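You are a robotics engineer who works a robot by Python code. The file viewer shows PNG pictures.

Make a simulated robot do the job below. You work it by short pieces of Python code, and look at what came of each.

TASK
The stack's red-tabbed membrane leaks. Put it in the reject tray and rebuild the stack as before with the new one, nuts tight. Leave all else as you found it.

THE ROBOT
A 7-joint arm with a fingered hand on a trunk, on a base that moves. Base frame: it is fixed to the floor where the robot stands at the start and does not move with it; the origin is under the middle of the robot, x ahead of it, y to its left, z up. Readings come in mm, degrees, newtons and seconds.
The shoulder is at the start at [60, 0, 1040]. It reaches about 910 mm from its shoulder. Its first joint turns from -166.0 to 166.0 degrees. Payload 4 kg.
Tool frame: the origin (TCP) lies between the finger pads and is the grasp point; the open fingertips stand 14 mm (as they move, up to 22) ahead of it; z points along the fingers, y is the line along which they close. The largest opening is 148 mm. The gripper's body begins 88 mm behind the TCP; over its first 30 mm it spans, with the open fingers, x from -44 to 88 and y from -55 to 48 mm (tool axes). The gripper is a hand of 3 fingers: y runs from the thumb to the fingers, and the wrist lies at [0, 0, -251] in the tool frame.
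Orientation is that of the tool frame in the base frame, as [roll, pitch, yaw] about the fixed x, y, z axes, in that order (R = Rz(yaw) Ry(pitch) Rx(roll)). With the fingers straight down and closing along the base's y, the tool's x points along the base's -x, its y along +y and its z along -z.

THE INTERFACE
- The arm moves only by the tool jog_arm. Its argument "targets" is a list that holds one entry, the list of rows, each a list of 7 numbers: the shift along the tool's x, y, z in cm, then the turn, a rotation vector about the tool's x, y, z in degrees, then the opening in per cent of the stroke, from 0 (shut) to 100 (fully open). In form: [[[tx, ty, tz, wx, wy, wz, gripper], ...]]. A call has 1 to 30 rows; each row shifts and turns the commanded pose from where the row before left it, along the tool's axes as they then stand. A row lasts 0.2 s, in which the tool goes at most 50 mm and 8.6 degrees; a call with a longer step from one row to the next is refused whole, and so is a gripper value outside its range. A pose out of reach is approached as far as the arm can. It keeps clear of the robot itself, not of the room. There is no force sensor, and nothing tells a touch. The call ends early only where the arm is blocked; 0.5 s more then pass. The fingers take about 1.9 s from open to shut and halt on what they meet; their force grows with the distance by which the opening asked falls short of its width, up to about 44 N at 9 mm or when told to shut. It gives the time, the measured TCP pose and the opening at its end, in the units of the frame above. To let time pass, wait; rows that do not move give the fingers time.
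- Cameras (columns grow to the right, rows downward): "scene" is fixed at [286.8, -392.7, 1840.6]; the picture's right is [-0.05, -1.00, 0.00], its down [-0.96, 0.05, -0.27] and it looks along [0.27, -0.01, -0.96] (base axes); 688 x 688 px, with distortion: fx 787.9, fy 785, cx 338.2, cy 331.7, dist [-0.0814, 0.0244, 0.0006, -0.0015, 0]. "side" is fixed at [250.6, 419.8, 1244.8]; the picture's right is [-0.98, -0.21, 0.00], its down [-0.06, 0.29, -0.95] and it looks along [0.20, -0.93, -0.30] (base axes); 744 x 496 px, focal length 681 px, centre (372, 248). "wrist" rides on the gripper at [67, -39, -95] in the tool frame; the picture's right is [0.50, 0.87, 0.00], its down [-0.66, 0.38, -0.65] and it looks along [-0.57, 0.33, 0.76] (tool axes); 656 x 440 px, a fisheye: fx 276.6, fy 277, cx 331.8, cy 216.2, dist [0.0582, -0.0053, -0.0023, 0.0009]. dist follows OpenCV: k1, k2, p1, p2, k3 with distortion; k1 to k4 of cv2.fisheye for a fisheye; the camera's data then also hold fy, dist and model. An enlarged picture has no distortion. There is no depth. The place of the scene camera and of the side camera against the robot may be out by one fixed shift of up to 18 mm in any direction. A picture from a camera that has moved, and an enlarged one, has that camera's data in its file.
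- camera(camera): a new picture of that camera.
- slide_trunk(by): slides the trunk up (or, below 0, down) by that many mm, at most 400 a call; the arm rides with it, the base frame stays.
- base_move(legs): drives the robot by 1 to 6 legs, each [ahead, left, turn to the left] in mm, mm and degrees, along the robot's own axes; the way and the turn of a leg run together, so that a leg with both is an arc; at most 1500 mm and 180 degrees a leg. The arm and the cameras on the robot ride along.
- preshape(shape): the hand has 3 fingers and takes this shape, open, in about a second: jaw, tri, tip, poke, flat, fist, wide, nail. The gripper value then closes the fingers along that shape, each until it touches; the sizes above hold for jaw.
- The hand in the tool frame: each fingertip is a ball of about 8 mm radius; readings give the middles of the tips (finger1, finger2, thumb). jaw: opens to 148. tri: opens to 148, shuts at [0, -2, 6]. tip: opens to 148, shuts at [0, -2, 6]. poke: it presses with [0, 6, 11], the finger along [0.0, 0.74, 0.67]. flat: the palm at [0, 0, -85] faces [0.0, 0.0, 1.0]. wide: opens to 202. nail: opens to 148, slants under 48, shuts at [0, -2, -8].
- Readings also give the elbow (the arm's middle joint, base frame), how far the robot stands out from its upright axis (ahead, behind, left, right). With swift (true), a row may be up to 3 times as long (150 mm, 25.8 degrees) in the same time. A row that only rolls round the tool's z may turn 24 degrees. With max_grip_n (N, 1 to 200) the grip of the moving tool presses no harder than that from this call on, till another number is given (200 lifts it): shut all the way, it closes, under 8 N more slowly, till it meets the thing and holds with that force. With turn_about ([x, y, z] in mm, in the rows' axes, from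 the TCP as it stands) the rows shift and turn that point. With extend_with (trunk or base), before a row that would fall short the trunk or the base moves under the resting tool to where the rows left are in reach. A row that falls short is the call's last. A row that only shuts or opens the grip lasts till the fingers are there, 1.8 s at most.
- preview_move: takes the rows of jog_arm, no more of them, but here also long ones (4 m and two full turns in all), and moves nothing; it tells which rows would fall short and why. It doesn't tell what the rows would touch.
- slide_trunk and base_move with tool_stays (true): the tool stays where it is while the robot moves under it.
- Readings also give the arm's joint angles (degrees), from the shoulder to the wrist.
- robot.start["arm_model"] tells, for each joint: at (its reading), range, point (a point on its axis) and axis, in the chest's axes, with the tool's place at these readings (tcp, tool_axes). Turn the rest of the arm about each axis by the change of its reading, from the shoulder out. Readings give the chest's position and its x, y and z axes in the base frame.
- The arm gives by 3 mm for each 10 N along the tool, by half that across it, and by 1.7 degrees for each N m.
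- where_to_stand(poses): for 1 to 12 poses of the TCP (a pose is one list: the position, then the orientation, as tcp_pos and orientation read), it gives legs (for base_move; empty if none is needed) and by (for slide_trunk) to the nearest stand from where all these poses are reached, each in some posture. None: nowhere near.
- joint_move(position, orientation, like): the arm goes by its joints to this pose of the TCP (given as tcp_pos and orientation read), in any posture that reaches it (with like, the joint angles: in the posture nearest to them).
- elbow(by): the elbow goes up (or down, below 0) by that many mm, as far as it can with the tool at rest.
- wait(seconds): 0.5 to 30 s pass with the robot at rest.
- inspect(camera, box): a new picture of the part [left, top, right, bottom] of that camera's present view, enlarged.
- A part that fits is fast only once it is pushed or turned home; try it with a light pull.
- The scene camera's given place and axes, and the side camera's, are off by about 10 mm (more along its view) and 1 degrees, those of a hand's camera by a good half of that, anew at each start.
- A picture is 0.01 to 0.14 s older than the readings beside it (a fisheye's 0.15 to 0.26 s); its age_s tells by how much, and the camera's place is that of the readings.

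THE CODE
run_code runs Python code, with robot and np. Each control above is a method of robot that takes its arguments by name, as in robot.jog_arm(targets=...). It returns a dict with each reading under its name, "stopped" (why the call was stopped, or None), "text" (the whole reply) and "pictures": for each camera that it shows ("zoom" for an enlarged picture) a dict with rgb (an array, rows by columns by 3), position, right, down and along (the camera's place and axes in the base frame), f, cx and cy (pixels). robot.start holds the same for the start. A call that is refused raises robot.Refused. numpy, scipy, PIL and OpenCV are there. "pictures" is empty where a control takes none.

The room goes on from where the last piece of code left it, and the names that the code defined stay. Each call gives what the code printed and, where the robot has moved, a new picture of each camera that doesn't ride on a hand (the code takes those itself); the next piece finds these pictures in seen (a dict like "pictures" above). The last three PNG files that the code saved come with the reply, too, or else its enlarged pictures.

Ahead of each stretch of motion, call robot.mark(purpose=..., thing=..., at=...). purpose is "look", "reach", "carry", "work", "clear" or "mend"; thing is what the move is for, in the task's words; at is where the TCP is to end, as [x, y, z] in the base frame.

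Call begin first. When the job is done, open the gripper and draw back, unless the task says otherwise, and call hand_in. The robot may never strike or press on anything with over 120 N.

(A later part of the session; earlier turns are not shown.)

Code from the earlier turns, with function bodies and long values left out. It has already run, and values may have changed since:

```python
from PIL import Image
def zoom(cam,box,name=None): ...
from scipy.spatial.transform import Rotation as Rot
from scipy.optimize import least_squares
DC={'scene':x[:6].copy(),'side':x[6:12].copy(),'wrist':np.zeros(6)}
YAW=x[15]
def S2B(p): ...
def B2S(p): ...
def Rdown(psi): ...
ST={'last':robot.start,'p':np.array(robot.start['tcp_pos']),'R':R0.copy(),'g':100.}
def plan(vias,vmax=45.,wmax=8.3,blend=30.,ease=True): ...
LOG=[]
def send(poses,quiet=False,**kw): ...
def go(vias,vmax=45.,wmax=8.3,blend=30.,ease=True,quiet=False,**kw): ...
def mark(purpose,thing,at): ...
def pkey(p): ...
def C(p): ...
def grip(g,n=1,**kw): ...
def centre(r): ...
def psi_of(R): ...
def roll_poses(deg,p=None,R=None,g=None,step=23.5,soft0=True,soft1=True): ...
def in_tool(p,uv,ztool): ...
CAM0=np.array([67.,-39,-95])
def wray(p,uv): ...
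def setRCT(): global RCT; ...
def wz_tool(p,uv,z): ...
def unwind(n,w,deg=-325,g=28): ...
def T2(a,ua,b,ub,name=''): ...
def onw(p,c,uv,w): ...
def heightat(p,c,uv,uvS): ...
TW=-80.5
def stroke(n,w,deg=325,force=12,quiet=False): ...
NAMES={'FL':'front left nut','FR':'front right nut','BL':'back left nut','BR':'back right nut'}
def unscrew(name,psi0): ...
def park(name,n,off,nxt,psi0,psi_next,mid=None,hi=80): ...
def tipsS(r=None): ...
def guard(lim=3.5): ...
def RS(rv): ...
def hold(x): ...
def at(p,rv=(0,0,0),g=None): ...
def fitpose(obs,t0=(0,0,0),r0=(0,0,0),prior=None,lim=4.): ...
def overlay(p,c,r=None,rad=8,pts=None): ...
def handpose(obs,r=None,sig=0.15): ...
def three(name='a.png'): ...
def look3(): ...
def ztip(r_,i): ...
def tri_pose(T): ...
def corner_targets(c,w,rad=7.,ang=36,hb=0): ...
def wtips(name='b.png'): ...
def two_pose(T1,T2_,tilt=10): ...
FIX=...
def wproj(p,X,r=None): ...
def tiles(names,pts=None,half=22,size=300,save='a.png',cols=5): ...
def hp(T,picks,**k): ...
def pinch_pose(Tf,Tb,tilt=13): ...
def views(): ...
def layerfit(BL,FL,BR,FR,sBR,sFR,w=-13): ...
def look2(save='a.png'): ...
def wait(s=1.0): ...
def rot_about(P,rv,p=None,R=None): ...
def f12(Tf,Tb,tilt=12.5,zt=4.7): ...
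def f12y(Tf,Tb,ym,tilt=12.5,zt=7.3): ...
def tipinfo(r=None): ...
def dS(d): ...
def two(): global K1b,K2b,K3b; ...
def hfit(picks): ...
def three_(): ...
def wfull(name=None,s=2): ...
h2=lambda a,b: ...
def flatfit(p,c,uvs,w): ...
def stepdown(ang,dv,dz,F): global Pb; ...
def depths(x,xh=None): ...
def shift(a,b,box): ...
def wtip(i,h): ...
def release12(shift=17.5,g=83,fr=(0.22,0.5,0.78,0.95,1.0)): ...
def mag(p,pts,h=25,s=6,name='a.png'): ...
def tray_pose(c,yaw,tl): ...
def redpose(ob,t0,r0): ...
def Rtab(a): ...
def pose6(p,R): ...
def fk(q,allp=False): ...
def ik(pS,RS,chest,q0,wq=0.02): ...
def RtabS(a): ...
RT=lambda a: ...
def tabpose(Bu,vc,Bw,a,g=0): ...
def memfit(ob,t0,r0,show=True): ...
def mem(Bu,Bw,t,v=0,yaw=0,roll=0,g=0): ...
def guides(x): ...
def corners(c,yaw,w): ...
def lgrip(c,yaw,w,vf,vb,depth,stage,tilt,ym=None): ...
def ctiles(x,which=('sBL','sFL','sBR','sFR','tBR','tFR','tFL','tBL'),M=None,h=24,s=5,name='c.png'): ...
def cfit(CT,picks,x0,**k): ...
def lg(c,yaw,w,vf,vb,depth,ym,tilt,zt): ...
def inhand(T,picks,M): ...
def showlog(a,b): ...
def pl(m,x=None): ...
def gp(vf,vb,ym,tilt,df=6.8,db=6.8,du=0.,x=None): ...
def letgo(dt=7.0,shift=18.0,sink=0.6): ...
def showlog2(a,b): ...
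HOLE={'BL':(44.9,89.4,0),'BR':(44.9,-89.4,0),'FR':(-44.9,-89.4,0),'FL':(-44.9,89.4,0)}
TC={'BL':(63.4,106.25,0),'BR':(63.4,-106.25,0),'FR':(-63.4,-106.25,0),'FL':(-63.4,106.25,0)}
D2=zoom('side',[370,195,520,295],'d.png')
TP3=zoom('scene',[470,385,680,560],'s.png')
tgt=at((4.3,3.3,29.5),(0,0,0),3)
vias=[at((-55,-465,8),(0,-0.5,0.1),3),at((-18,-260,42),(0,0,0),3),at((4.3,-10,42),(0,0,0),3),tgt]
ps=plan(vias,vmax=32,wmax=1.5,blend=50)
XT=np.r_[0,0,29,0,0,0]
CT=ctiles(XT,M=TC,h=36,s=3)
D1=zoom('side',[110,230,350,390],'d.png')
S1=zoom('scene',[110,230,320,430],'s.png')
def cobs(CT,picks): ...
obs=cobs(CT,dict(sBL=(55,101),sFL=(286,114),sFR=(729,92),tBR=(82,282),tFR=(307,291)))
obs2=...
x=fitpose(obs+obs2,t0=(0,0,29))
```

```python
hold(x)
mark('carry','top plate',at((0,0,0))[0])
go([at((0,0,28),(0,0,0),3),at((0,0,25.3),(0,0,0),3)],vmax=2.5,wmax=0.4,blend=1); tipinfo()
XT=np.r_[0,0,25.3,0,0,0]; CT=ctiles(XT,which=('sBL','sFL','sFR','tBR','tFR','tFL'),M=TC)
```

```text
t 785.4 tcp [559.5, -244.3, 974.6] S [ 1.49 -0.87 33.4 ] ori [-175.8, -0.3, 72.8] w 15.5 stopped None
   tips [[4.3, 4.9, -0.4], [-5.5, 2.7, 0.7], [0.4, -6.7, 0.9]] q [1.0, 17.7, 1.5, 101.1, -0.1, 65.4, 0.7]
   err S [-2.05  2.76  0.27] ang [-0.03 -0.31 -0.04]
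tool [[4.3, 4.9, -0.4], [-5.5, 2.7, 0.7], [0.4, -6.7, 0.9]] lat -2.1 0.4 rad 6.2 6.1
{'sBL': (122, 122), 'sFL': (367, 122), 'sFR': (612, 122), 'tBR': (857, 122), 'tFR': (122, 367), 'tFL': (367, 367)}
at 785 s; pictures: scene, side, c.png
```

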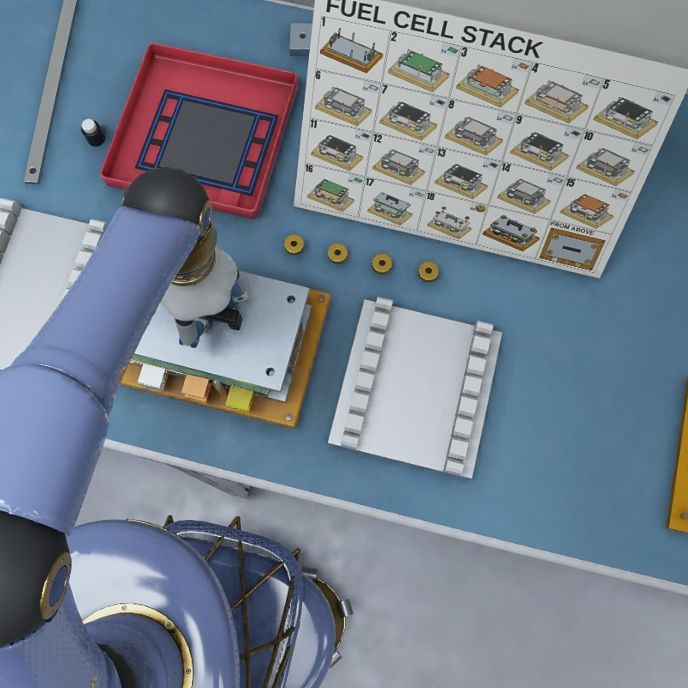

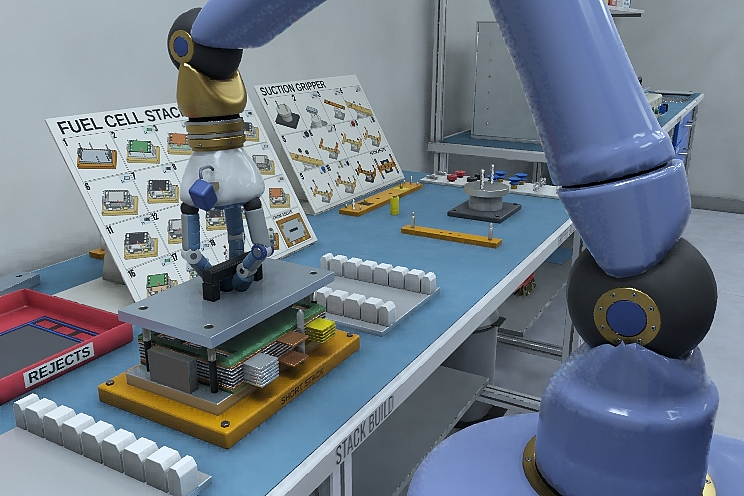

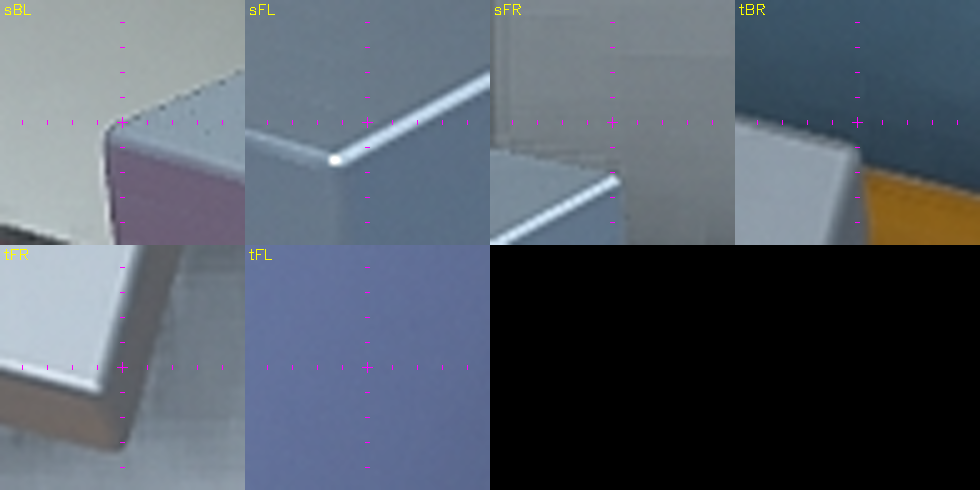

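```python
obs=cobs(CT,dict(sBL=(104,128),sFL=(335,160),sFR=(620,179),tBR=(855,149),tFR=(101,392)))
x=fitpose(obs,t0=(0,0,25))
Rp=Rot.from_rotvec(np.radians(x[3:])).as_matrix()
for k,m in HOLE.items(): print(k,(x[:3]+Rp@(np.array(m)+[0,0,-11.6])-np.array(m)).round(2))
```

```text
pose [ 0.03  0.43 24.1   0.23 -0.34 -0.39] rms px 0.38002433820053366
BL [ 0.7   0.17 13.12]
BR [-0.51  0.17 12.41]
FR [-0.51  0.78 11.89]
FL [ 0.7   0.78 12.59]
at 785 s; pictures: none, as the robot has not moved
```

```python
hold(x)
go([at((0,0,23.3),(0,0,0),3),at((0,0,16),(0,0,0),3)],vmax=2.6,wmax=0.4,blend=0.5); tipinfo()
XT=np.r_[0,0,16,0,0,0]; CT=ctiles(XT,which=('sBL','sFL','sFR','tBR','tFR','tFL'),M=TC)
```

```text
t 786.9 tcp [558.8, -246.1, 966.8] S [ 1.36 -2.79 25.6 ] ori [-175.1, -0.1, 73.3] w 15.5 stopped None
   tips [[4.3, 4.9, -0.4], [-5.5, 2.7, 0.7], [0.4, -6.7, 0.9]] q [1.0, 18.5, 1.6, 101.5, -0.4, 64.7, 0.2]
   err S [-2.24  1.2   0.58] ang [-0.    0.05  0.08]
tool [[4.3, 4.9, -0.4], [-5.5, 2.7, 0.7], [0.4, -6.7, 0.9]] lat -2.1 0.4 rad 6.2 6.1
{'sBL': (122, 122), 'sFL': (367, 122), 'sFR': (612, 122), 'tBR': (857, 122), 'tFR': (122, 367), 'tFL': (367, 367)}
at 787 s; pictures: scene, side, c.png
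```

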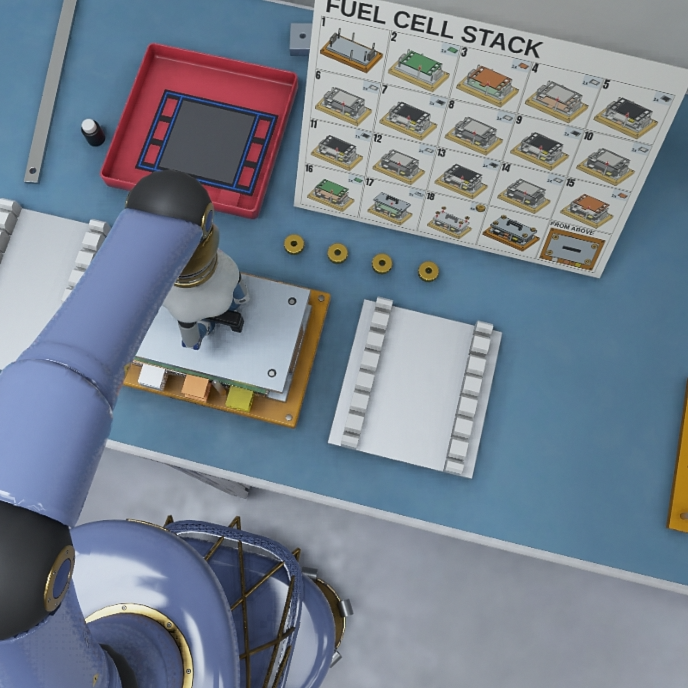

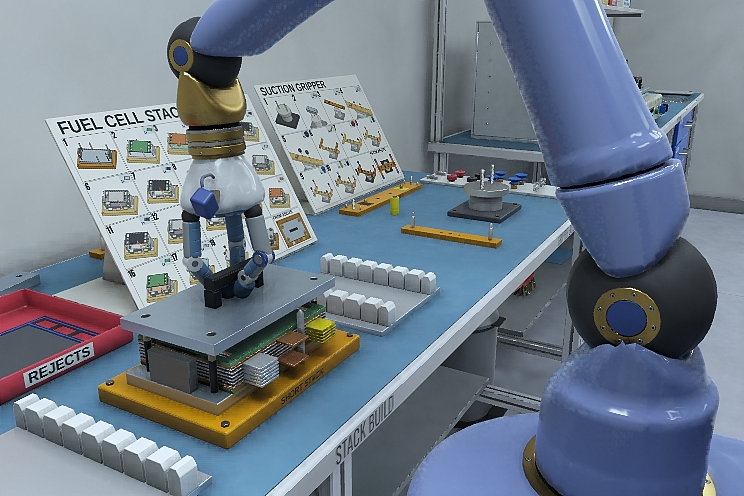

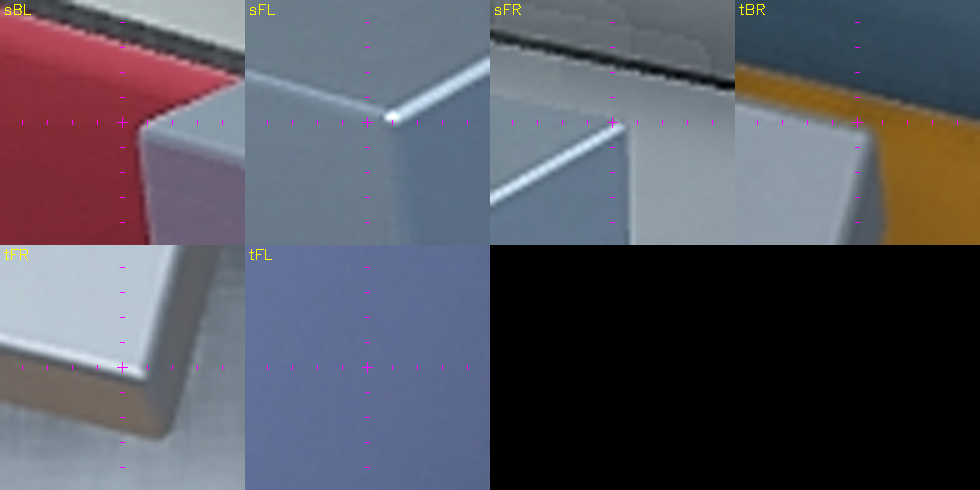

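```python
obs=cobs(CT,dict(sBL=(139,128),sFL=(391,118),sFR=(626,126),tBR=(869,134),tFR=(146,376)))
x=fitpose(obs,t0=(0,0,16)); assert x[2]<17.5
hold(x)
go([at((0,0,13),(0,0,0),3),at((0,0,-1.5),(0,0,0),3)],vmax=4,wmax=0.4,blend=1); tipinfo()
XT=np.r_[0,0,0,0,0,0]; CT=ctiles(XT,which=('sBL','sFL','sFR','tBR','tFR','tFL'),M=TC)
D1=zoom('side',[110,230,350,390],'d.png')
```

```text
pose [-0.23 -0.61 15.61  0.1   0.13  0.11] rms px 0.39634709404214347
t 788.3 tcp [559.8, -243.1, 950.3] S [1.43 0.37 9.1 ] ori [-175.1, -0.1, 73.3] w 14.9 stopped None
   tips [[4.3, 4.9, -0.4], [-5.5, 2.7, 0.7], [0.0, -5.5, 1.4]] q [0.9, 19.7, 1.6, 102.9, -0.4, 62.2, 0.4]
   err S [-2.37  3.75  1.17] ang [0.09 0.18 0.18]
tool [[4.3, 4.9, -0.4], [-5.5, 2.7, 0.7], [0.0, -5.5, 1.4]] lat -2.1 0.4 rad 6.2 6.1
{'sBL': (122, 122), 'sFL': (367, 122), 'sFR': (612, 122), 'tBR': (857, 122), 'tFR': (122, 367), 'tFL': (367, 367)}
at 788 s; pictures: scene, side, c.png, d.png
```

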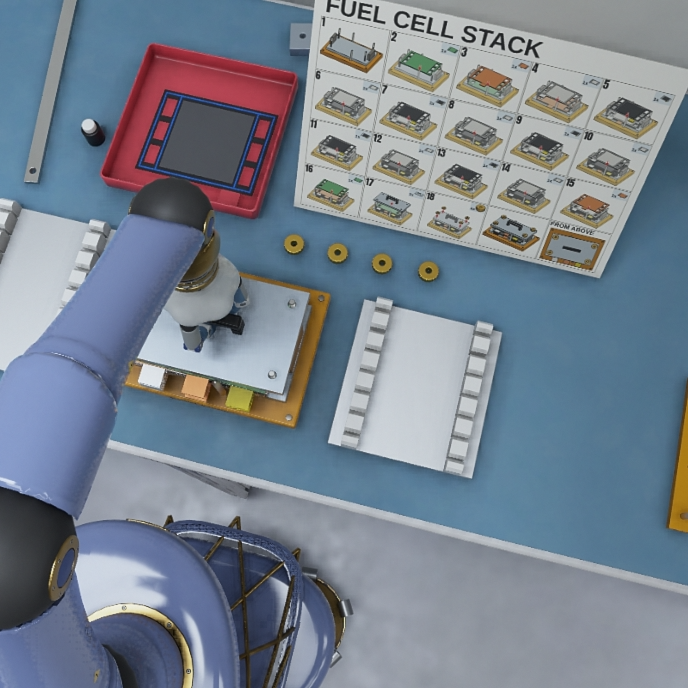

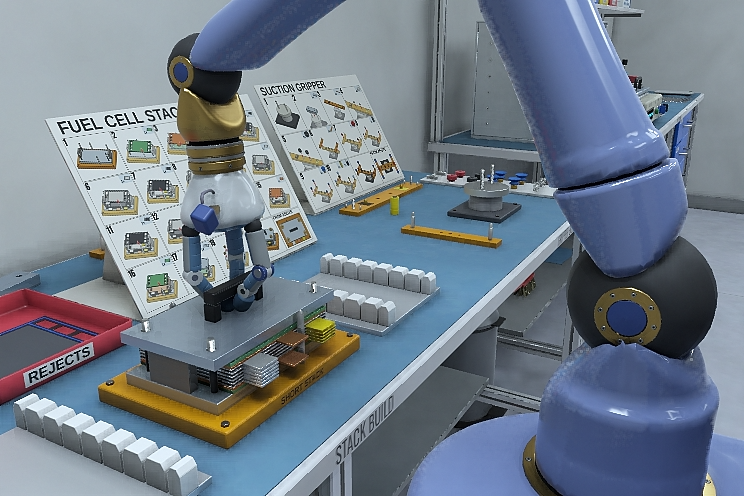

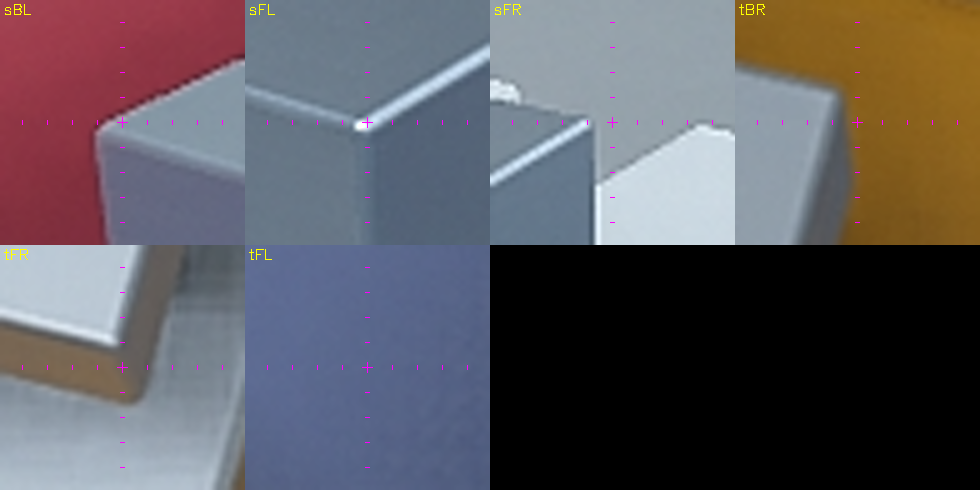

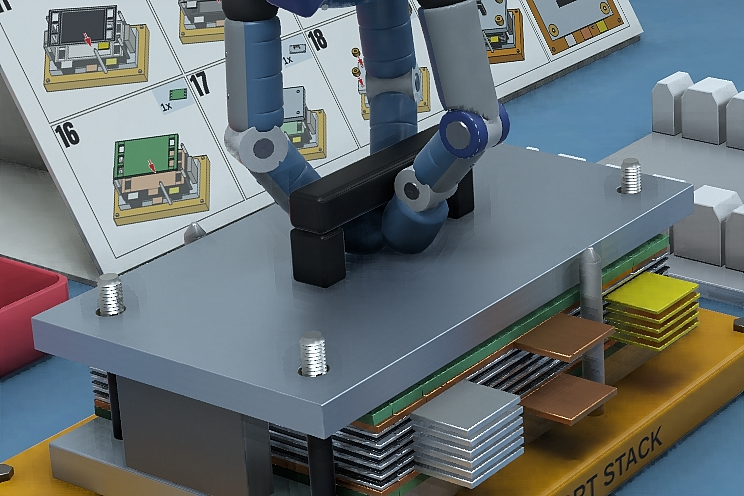

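```python
obs=cobs(CT,dict(sBL=(96,130),sFL=(361,127),sFR=(591,120),tBR=(840,92),tFR=(119,344)))
x=fitpose(obs,t0=(0,0,0))
NT2=zoom('scene',[275,180,445,350],'s.png')
```

```text
pose [ 0.45  0.68  0.11 -0.05 -0.06  0.24] rms px 0.3736452384332791
at 788 s; pictures: s.png
```

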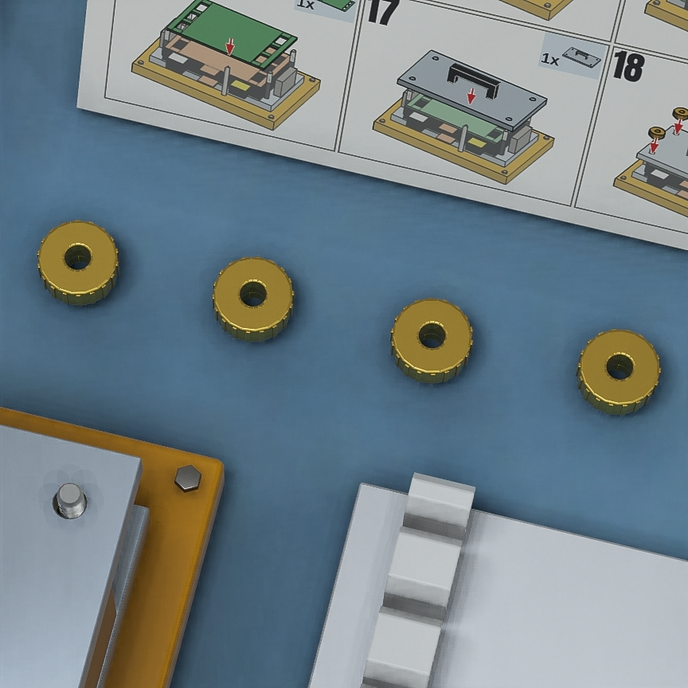

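```python
for i,(p,R,g,r) in enumerate(LOG[:64]):
    print(i,round(r['clock'],1) if isinstance(r['clock'],(int,float)) else r['clock'],'p',B2S(p).round(1),'e',(B2S(r['tcp_pos'])-B2S(p)).round(1),'psi',round((r['orientation'][2])%360-180,1),'g%.0f'%g,'w',r['gripper_width'],np.round(r['fingertips'],0).astype(int).tolist(),'j7',r['joint angles'][6])
```

```text
0 4.8 p [-147.5  -48.5  148.3] e [-0.4  0.5 -1.2] psi -110.3 g55 w 69.4 [[34, 21, 5], [-34, 20, 5], [0, -44, 6]] j7 -5.2
1 8.6 p [-42.5  81.   43.3] e [-1.5  1.6 -1.4] psi 133.9 g36 w 53.0 [[30, 18, 6], [-30, 18, 6], [0, -35, 6]] j7 134.3
2 10.0 p [-43.2  88.   18.3] e [-0.6 -0.5 -0.8] psi 106.0 g30 w 44.3 [[25, 15, 5], [-26, 15, 5], [0, -31, 6]] j7 163.1
3 11.9 p [-43.2  88.   18.3] e [ 0.9  0.5 -1.9] psi 106.0 g0 w 22.2 [[15, 5, 4], [-14, 11, 5], [0, -17, 4]] j7 163.1
4 15.3 p [-43.2  88.   18.3] e [ 1.4 -0.9 -1.3] psi 71.0 g0 w 22.2 [[12, 9, 3], [-17, 9, 5], [0, -14, 5]] j7 -146.6
5 16.8 p [-44.7  90.3  19.6] e [-0.3 -0.4 -0.3] psi 70.8 g28 w 42.8 [[25, 14, 6], [-25, 14, 7], [0, -30, 6]] j7 -146.4
6 18.8 p [-44.7  90.3  19.6] e [ 0.2 -0.8 -0.5] psi -89.0 g28 w 42.8 [[25, 14, 6], [-25, 15, 6], [0, -30, 6]] j7 3.0
7 21.1 p [-44.7  90.3  19.6] e [-0.3 -0.8 -0.3] psi 105.9 g28 w 42.8 [[25, 14, 6], [-25, 15, 6], [0, -30, 6]] j7 163.6
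8 26.2 p [-43.6  90.3  22.9] e [-1.  -0.3 -3.7] psi 70.9 g0 w 22.3 [[14, 8, 6], [-14, 9, 5], [0, -18, 6]] j7 -146.2
9 30.1 p [-43.6  90.3  20.6] e [-0.4 -0.3 -1.3] psi 105.9 g28 w 41.8 [[25, 14, 6], [-24, 14, 6], [-1, -29, 6]] j7 163.4
10 34.9 p [-43.6  90.3  25.1] e [ 1.1  0.9 -4.1] psi 71.2 g0 w 20.4 [[14, 9, 4], [-14, 9, 4], [0, -17, 5]] j7 -146.4
11 38.6 p [-43.6  90.3  21.9] e [ 0.2 -0.2 -1. ] psi 105.9 g28 w 42.9 [[24, 15, 5], [-26, 14, 5], [0, -28, 6]] j7 163.5
12 43.6 p [-43.6  90.3  26.4] e [ 1.   1.1 -4.6] psi 71.2 g0 w 21.4 [[16, 9, 5], [-13, 9, 4], [0, -15, 5]] j7 -147.1
13 47.5 p [-43.6  90.3  23.2] e [-0.3  0.3  0.3] psi 105.8 g28 w 41.6 [[25, 14, 6], [-25, 14, 5], [0, -29, 6]] j7 163.9
14 53.4 p [-43.6  90.3  27.7] e [ 0.1  0.2 -1.7] psi 71.1 g0 w 0.8 [[7, -14, -4], [17, 5, -8], [0, 5, -4]] j7 -147.2
15 54.6 p [-45.   88.   36.8] e [-0.6 -0.1 -0.4] psi 71.0 g28 w 41.9 [[24, 14, 6], [-24, 14, 6], [0, -28, 6]] j7 -149.0
16 57.6 p [-40.6  30.2  17.8] e [-1.2 -0.8 -0. ] psi 1.3 g28 w 41.8 [[24, 14, 6], [-25, 14, 6], [1, -29, 6]] j7 -93.1
17 59.0 p [-40.6  30.2  17.8] e [-0.9 -0.5 -0. ] psi 1.3 g0 w 23.0 [[14, 8, 6], [-16, 9, 6], [0, -20, 5]] j7 -93.0
18 64.5 p [150.  -62.  -55.7] e [-0.1  1.7  0.5] psi -166.9 g0 w 22.0 [[14, 7, 6], [-17, 10, 6], [0, -19, 6]] j7 59.5
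19 65.5 p [150.  -62.  -64.2] e [-0.1  0.5  0.1] psi -167.0 g0 w 22.2 [[14, 7, 6], [-16, 10, 5], [0, -18, 4]] j7 59.7
20 66.8 p [150.  -62.  -64.2] e [-0.   0.5  0.3] psi -167.0 g28 w 40.6 [[25, 14, 6], [-24, 14, 6], [0, -28, 6]] j7 59.7
21 70.8 p [ 44.9 -89.4  36.8] e [-0.4  0.2 -0.6] psi 83.0 g28 w 40.9 [[25, 14, 6], [-25, 14, 6], [0, -28, 6]] j7 155.9
22 71.8 p [ 44.9 -89.4  18.3] e [-0.7  0.5 -0.7] psi 78.1 g28 w 40.9 [[25, 14, 6], [-25, 14, 6], [0, -28, 6]] j7 160.3
23 76.0 p [ 44.9 -89.4  18.3] e [ 1.6  2.4 -0.7] psi 43.2 g0 w 19.8 [[17, 8, 6], [-12, 8, 5], [0, -18, 5]] j7 -138.3
24 79.9 p [ 44.9 -89.4  19.6] e [-0.5  1.4 -0.5] psi 77.9 g28 w 43.7 [[24, 14, 6], [-24, 15, 5], [0, -30, 5]] j7 159.8
25 84.1 p [ 44.9 -89.4  19.6] e [1.7 2.1 0.5] psi 43.3 g0 w 20.7 [[18, 10, 6], [-13, 7, 5], [-1, -17, 5]] j7 -138.6
26 88.0 p [ 44.9 -89.4  20.9] e [0.5 0.2 0.8] psi 77.7 g28 w 42.3 [[24, 14, 6], [-26, 14, 6], [0, -28, 6]] j7 160.2
27 92.6 p [ 44.9 -89.4  20.9] e [ 1.  2. -0.] psi 43.0 g0 w 21.9 [[17, 8, 5], [-13, 8, 5], [-1, -18, 5]] j7 -138.1
28 96.4 p [ 44.1 -90.5  21.8] e [ 0.4  0.9 -0.4] psi 77.9 g28 w 40.7 [[25, 14, 6], [-25, 14, 6], [0, -28, 7]] j7 160.4
29 101.0 p [ 44.1 -90.5  21.8] e [ 0.5  1.1 -0.2] psi 43.0 g0 w 22.2 [[16, 9, 5], [-15, 8, 5], [1, -20, 6]] j7 -138.9
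30 104.7 p [ 44.1 -90.5  23.1] e [0.1 0.9 0.1] psi 77.7 g28 w 40.8 [[24, 15, 6], [-25, 15, 6], [-1, -27, 6]] j7 159.9
31 109.0 p [ 44.1 -90.5  23.1] e [-0.1  0.3 -0.7] psi 43.1 g0 w 18.7 [[16, 8, 6], [-13, 9, 6], [0, -20, 7]] j7 -138.6
32 110.0 p [ 43.3 -91.6  28.3] e [ 0.4  0.8 -0.5] psi 42.9 g0 w 20.3 [[15, 8, 5], [-15, 8, 6], [0, -19, 7]] j7 -139.0
33 116.5 p [ 150.  -122.   -49.7] e [ 0.2  1.  -2.9] psi -166.9 g0 w 20.2 [[15, 8, 6], [-14, 8, 6], [0, -19, 7]] j7 50.6
34 117.5 p [ 150.  -122.   -63.3] e [0.7 0.7 0.2] psi -166.9 g0 w 20.3 [[15, 8, 6], [-15, 8, 5], [0, -19, 7]] j7 50.5
35 118.9 p [ 150.  -122.   -63.3] e [ 0.4  0.6 -0.3] psi -166.9 g28 w 38.8 [[24, 13, 6], [-25, 14, 5], [0, -29, 7]] j7 50.5
36 122.9 p [-44.9 -89.4  36.8] e [-0.2  0.2 -1.4] psi 76.9 g28 w 38.8 [[24, 13, 6], [-25, 14, 6], [0, -29, 7]] j7 160.8
37 123.9 p [-44.9 -89.4  18.3] e [ 0.7  0.8 -0. ] psi 76.1 g28 w 38.8 [[24, 13, 6], [-25, 14, 6], [0, -29, 7]] j7 161.1
38 128.2 p [-44.9 -89.4  18.3] e [4.  0.6 0.3] psi 41.6 g0 w 18.4 [[17, 8, 6], [-13, 8, 5], [-1, -16, 6]] j7 -157.2
39 132.0 p [-45.5 -90.   19.3] e [ 1.4  0.6 -1.3] psi 75.8 g28 w 42.9 [[25, 14, 6], [-25, 15, 6], [-1, -29, 5]] j7 161.2
40 136.3 p [-45.5 -90.   19.3] e [0.5 1.  0.4] psi 41.5 g0 w 19.6 [[15, 8, 5], [-14, 9, 5], [0, -17, 6]] j7 -157.5
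41 140.3 p [-45.5 -90.   20.5] e [ 0.4  0.7 -0.3] psi 76.1 g28 w 40.5 [[26, 14, 6], [-25, 14, 6], [0, -29, 6]] j7 161.2
42 144.6 p [-45.5 -90.   20.5] e [ 0.5 -0.8 -0.4] psi 41.2 g0 w 18.9 [[15, 8, 5], [-16, 8, 6], [0, -18, 6]] j7 -157.5
43 148.5 p [-45.5 -90.   21.8] e [-0.5  0.5 -1.2] psi 76.0 g28 w 40.9 [[25, 14, 5], [-26, 14, 6], [0, -29, 6]] j7 160.8
44 152.8 p [-45.5 -90.   21.8] e [-0.1  1.5 -0.9] psi 41.6 g0 w 19.3 [[14, 11, 5], [-14, 9, 6], [0, -18, 6]] j7 -157.7
45 156.5 p [-45.5 -90.   23.1] e [ 0.5 -1.5 -2. ] psi 76.0 g28 w 41.7 [[25, 14, 6], [-26, 14, 6], [1, -29, 5]] j7 161.0
46 161.0 p [-45.5 -90.   23.1] e [-0.7  0.3 -0.8] psi 41.2 g0 w 21.4 [[16, 9, 4], [-14, 9, 5], [0, -18, 6]] j7 -157.0
47 161.8 p [-45.5 -90.5  28.3] e [-0.7  1.4 -0.7] psi 40.9 g0 w 22.1 [[15, 10, 5], [-14, 9, 5], [0, -18, 6]] j7 -157.2
48 166.4 p [ 150.  -182.   -63.2] e [-0.6  0.3  0.2] psi -166.9 g0 w 22.0 [[15, 10, 5], [-15, 9, 6], [0, -19, 5]] j7 37.2
49 167.8 p [ 150.  -182.   -63.2] e [-0.7  0.2  0.5] psi -166.9 g28 w 41.5 [[24, 14, 6], [-25, 15, 6], [0, -29, 6]] j7 37.2
50 171.2 p [44.9 89.4 36.8] e [-0.6  0.8 -0. ] psi 104.8 g28 w 41.3 [[25, 14, 6], [-25, 15, 6], [0, -29, 6]] j7 150.0
51 172.3 p [44.9 89.4 18.3] e [-0.  -0.9  0.1] psi 97.2 g28 w 41.3 [[25, 14, 6], [-25, 15, 6], [0, -29, 6]] j7 156.6
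52 177.0 p [44.9 89.4 18.3] e [0.8 1.4 0.3] psi 62.4 g0 w 22.3 [[13, 9, 4], [-12, 8, 5], [0, -18, 5]] j7 -143.6
53 180.9 p [45.6 89.1 19.3] e [-0.2  1.7 -0.5] psi 96.9 g28 w 43.5 [[25, 14, 7], [-25, 14, 5], [0, -29, 6]] j7 156.6
54 185.3 p [45.6 89.1 19.3] e [ 0.5  1.1 -2.1] psi 62.4 g0 w 23.5 [[15, 9, 4], [-13, 8, 5], [0, -19, 5]] j7 -143.9
55 189.1 p [45.6 89.1 20.5] e [ 0.3  1.6 -0.5] psi 97.0 g28 w 40.9 [[25, 14, 6], [-25, 15, 5], [0, -28, 7]] j7 157.1
56 193.3 p [45.6 89.1 20.5] e [ 0.5  2.2 -0.2] psi 62.5 g0 w 21.2 [[16, 8, 5], [-14, 7, 5], [0, -19, 6]] j7 -143.9
57 197.1 p [45.6 89.1 21.8] e [ 0.2  1.2 -0.6] psi 96.7 g28 w 42.2 [[25, 16, 5], [-24, 14, 6], [-1, -29, 6]] j7 157.2
58 201.5 p [45.6 89.1 21.8] e [-0.2  3.2 -0.2] psi 62.3 g0 w 21.4 [[16, 8, 5], [-13, 7, 4], [0, -18, 6]] j7 -143.8
59 205.3 p [45.6 89.1 23.1] e [-0.3  1.8 -1.8] psi 96.8 g28 w 42.1 [[24, 14, 6], [-26, 14, 6], [0, -29, 7]] j7 157.6
60 209.6 p [45.6 89.1 23.1] e [ 1.4  1.9 -0. ] psi 62.2 g0 w 20.3 [[16, 10, 7], [-14, 7, 5], [-1, -18, 6]] j7 -143.8
61 210.5 p [45.8 88.  28.3] e [ 1.1  2.3 -1.5] psi 62.2 g0 w 19.8 [[16, 11, 6], [-14, 8, 6], [0, -17, 5]] j7 -144.2
62 215.4 p [ 150.  -242.   -62.7] e [-0.1 -1.2 -0.6] psi -166.7 g0 w 19.8 [[16, 12, 6], [-14, 8, 6], [0, -16, 4]] j7 32.3
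63 216.8 p [ 150.  -242.   -62.7] e [0.1 0.3 0.6] psi -166.7 g28 w 41.2 [[25, 14, 5], [-25, 14, 6], [0, -29, 6]] j7 32.3
at 788 s; pictures: none, as the robot has not moved
```

```python
for k,uv in dict(FL=(78,256),BR=(253.3,292),FR=(432.3,334),BL=(620,366)).items(): print(k,onw(NT2,'scene',uv,TW+15.2))
print(onw(NT2,'scene',(69.5,494),12.2))
a=zoom('scene',[420,185,545,265]); Image.fromarray(a['rgb']).resize((a['rgb'].shape[1]*2,a['rgb'].shape[0]*2),Image.BICUBIC).save('s.png')
a=zoom('scene',[480,205,610,280]); Image.fromarray(a['rgb']).resize((a['rgb'].shape[1]*2,a['rgb'].shape[0]*2),Image.BICUBIC).save('d.png')
```

```text
FL [146.83 -60.02 -65.3 ]
BR [ 148.65 -118.71  -65.3 ]
FR [ 148.75 -178.67  -65.3 ]
BL [ 152.88 -240.16  -65.3 ]
[ 44.62 -89.25  12.2 ]
at 788 s; pictures: s.png, d.png
```

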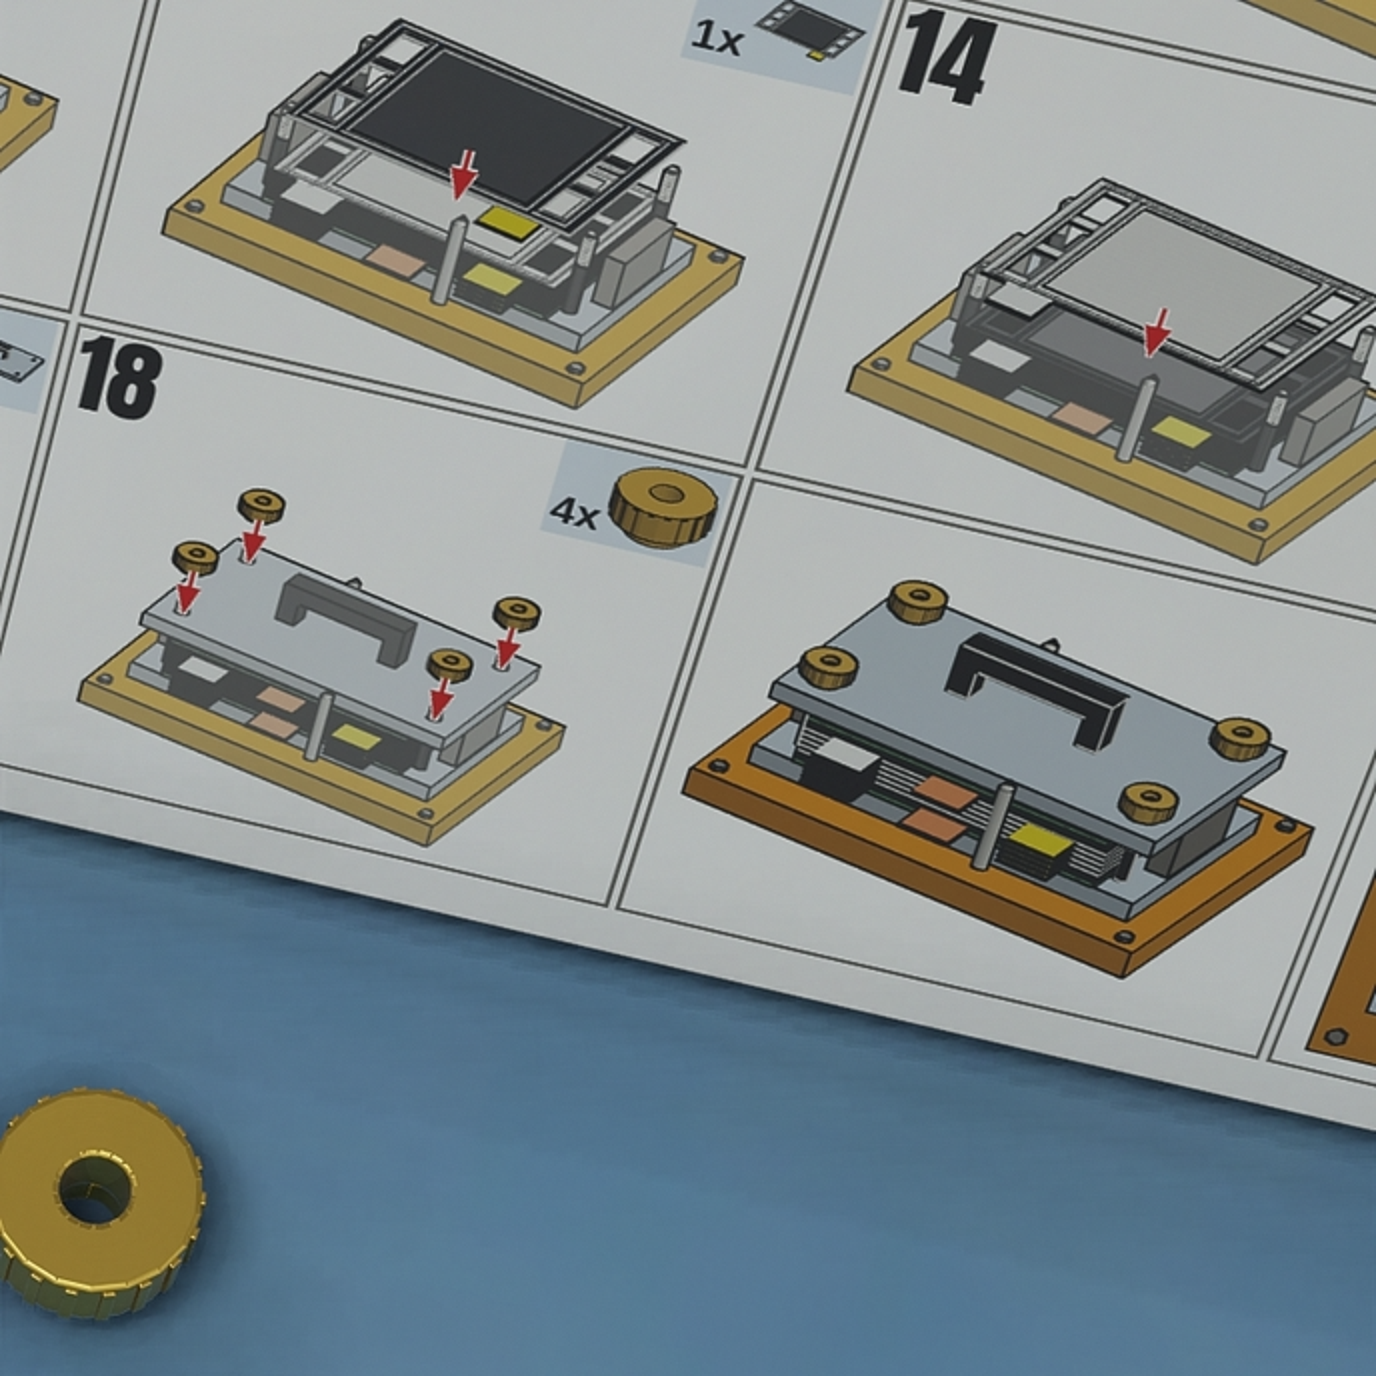

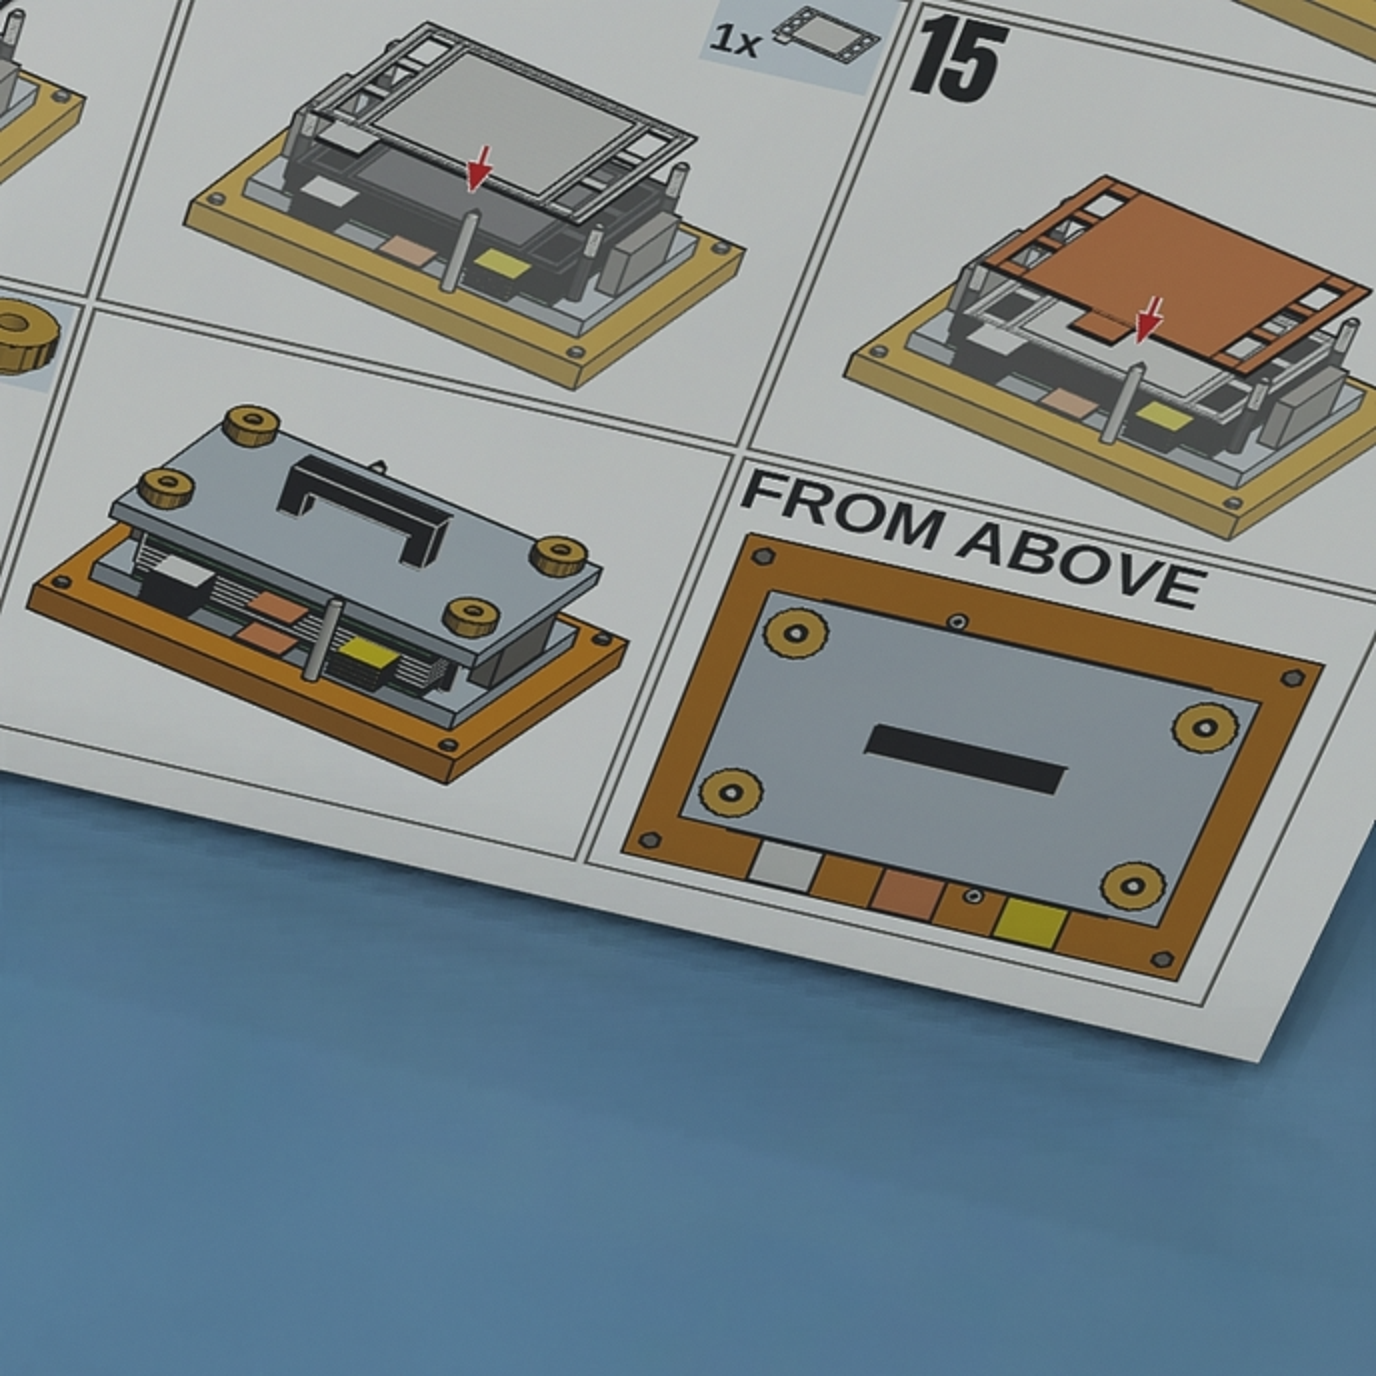

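```python
NB={'FL':(146.8,-60.0),'BR':(148.65,-118.7),'FR':(148.75,-178.7),'BL':(152.9,-240.2)}
NTOP=TW+15.2
BIAS=np.array([-2.5,3.8,0.3])
p0=ST['p'].copy(); R0=ST['R'].copy()
mark('clear','top plate',p0+dS([4,0,62]))
send([(p0+dS([0.6,0,1.5]),R0,35),(p0+dS([2,0,6]),R0,35),(p0+dS([3.2,0,9.5]),R0,35),(p0+dS([3.8,0,11]),R0,35)]); tipinfo()
s_=NB['FL']
mark('reach',NAMES['FL'],S2B([*s_,NTOP+2]))
v=[(p0+dS([4,0,66]),Rdown(YAW-90),35),(C([s_[0]-8,s_[1],62]),Rdown(-150),28),(C([*s_,-10]),Rdown(-167),28),(C([*s_,NTOP+22]),Rdown(-167),28)]
go(v,vmax=40,blend=25,max_grip_n=9)
PN={k:np.array([*NB[k],NTOP]) for k in NB}
T=tiles(['FL','BR','FR'],pts=PN,half=40,size=400); wfull('w.png')
```

```text
t 789.6 tcp [563.4, -245.8, 961.1] S [ 5.66 -1.15 19.9 ] ori [-175.2, -0.2, 73.3] w 59.9 stopped None
   tips [[31.7, 18.4, 4.3], [-32.4, 17.9, 4.6], [0.3, -36.3, 4.8]] q [0.9, 19.6, 1.6, 101.1, -0.4, 64.0, 0.4]
   err S [-1.93  2.23  0.97] ang [0.19 0.08 0.18]
tool [[31.7, 18.4, 4.3], [-32.4, 17.9, 4.6], [0.3, -36.3, 4.8]] lat -0.1 0.7 rad 36.7 37.0
t 792.3 tcp [681.8, -345.1, 899.5] S [148.07 -61.14 -41.7 ] ori [179.7, -0.1, 12.9] w 42.6 stopped None
   tips [[25.3, 13.7, 5.8], [-24.9, 14.4, 6.1], [-0.1, -29.9, 6.1]] q [-0.1, 44.3, -10.0, 71.6, 7.6, 64.5, 49.6]
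   err S [-1.23  2.66  1.9 ] ang [-0.21 -0.24 -0.1 ]
FL [203. 207.]
BR [593. 198.]
FR [990. 188.]
at 792 s; pictures: scene, side, a.png, w.png
```

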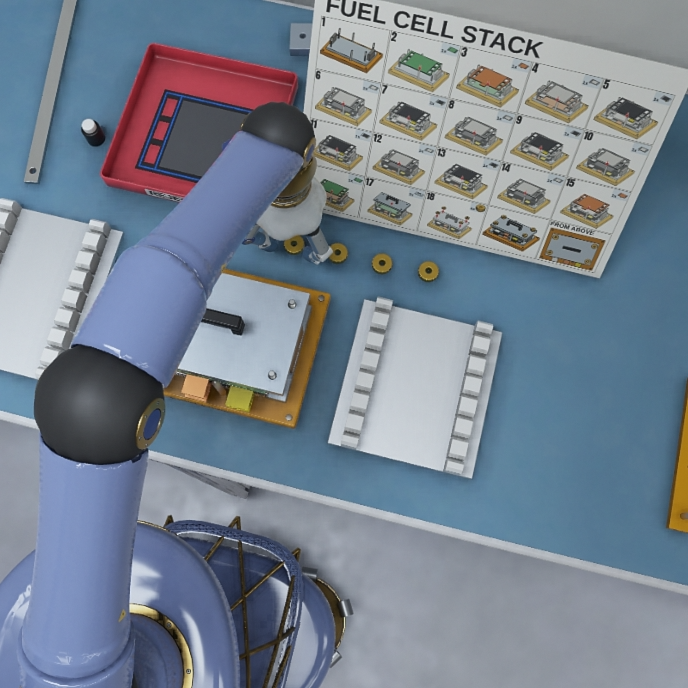

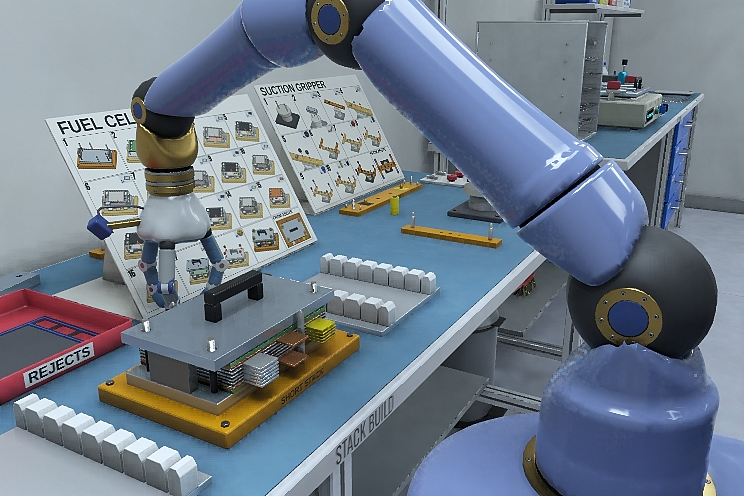

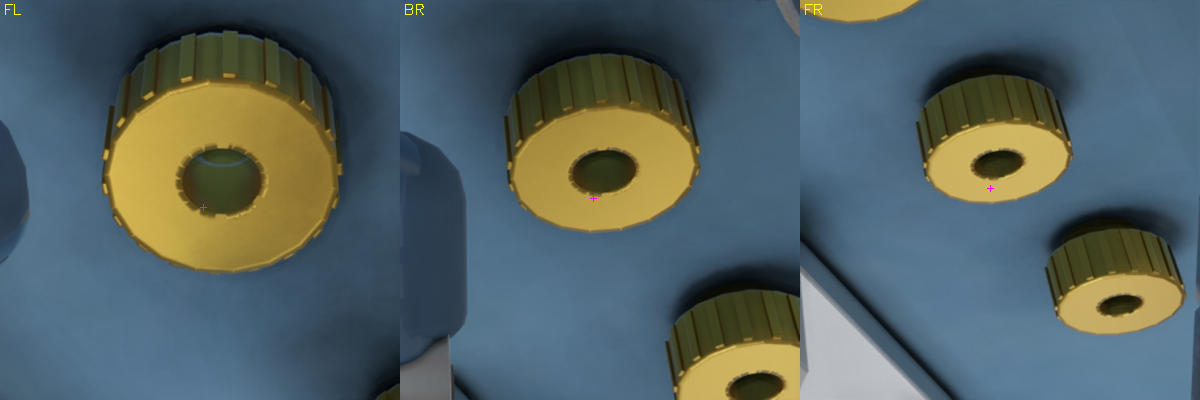

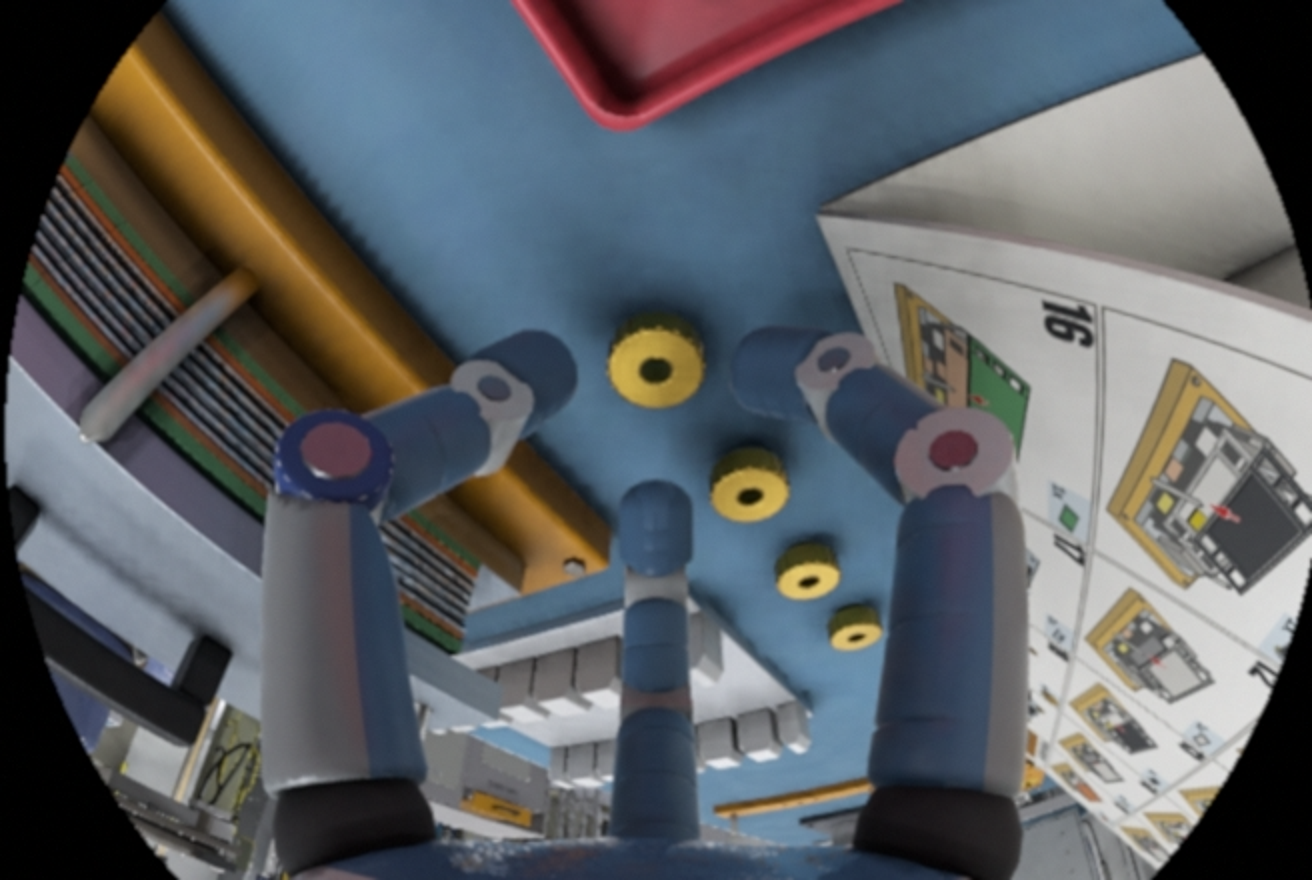

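```python
xh=hfit(dict(FL=(222,180),BR=(604,171),FR=(998,164)))
def circ3(p,pts,r):
    """centre (tool frame) of a circle of radius r, square to the tool's z, from rim pixels"""
    pts=np.array(pts,float); d=np.c_[(pts-[p['cx'],p['cy']])/p['f'],np.ones(len(pts))]@RCT.T; o=CAM0+DC['wrist'][:3]
    def res(x):
        P=o+d*((x[2]-o[2])/d[:,2])[:,None]; return np.hypot(P[:,0]-x[0],P[:,1]-x[1])-r
    s=least_squares(res,[0,0,10.]); print('circle (tool)',s.x,'res',s.fun.round(2)); return s.x
def ontool(p,uv,z):
    d=RCT@np.r_[(np.array(uv,float)-[p['cx'],p['cy']])/p['f'],1]; o=CAM0+DC['wrist'][:3]; return o+d*(z-o[2])/d[2]
print(ontool(T['FL'],(222,180),xh[2]-NTOP))
circ3(T['FL'],[(106,176),(337,176),(222,82),(222,271),(140,110),(304,110),(141,245),(304,245)],12.3)
print(RCT,CAM0,DC['wrist'])
```

```text
hand S [145.94 -60.75 -37.54] rot [-0.03  0.   -0.02] minus cmd [-3.36  3.05  6.06] res px [-0.29 -0.22  0.69 -0.03 -0.59  0.67]
[[174.72 -59.98 -43.23]
 [131.61 -85.7  -43.6 ]
 [130.92 -34.94 -43.81]]
[ 1.07 -0.33 27.76]
circle (tool) [ 2.48 -1.11 25.  ] res [ 0.11  0.04 -0.09 -0.21 -0.08  0.06  0.1   0.07]
[[ 0.5  -0.66 -0.56]
 [ 0.86  0.38  0.32]
 [ 0.   -0.65  0.76]] [ 67. -39. -95.] [ 7.61 -1.5  -0.67  0.25  0.22 -0.1 ]
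at 792 s; pictures: none, as the robot has not moved
```

```python
print({k:np.round(v,1).tolist() for k,v in FIX.items()})
XTOP=np.array([0.45,0.68,0.11,0,0,0.24])
for k,m in TC.items(): FIX['c'+k]=pl(m,XTOP)
TN=T
T=tiles(list(FIX.keys()),half=22)
```

```text
{'pinF': [-69.5, -26.8, 4.3], 'pinB': [69.5, 26.8, 4.3], 'sFR': [-44.8, -89.3, 12.2], 'sBR': [44.8, -89.3, 12.2], 'sFL': [-44.8, 89.3, 12.2], 'sBL': [44.8, 89.3, 12.2], 'boltFR': [-79.6, -114.5, -58.0], 'boltFL': [-79.6, 114.5, -58.0], 'boltBR': [79.6, -114.5, -58.0]}
pinF [174. 136.]
pinB [473. 149.]
sFR [768. 136.]
sBR [1064.  137.]
boltFR [1362.  143.]
boltBR [155. 451.]
cBR [457. 442.]
cFR [770. 434.]
at 792 s; pictures: a.png
```

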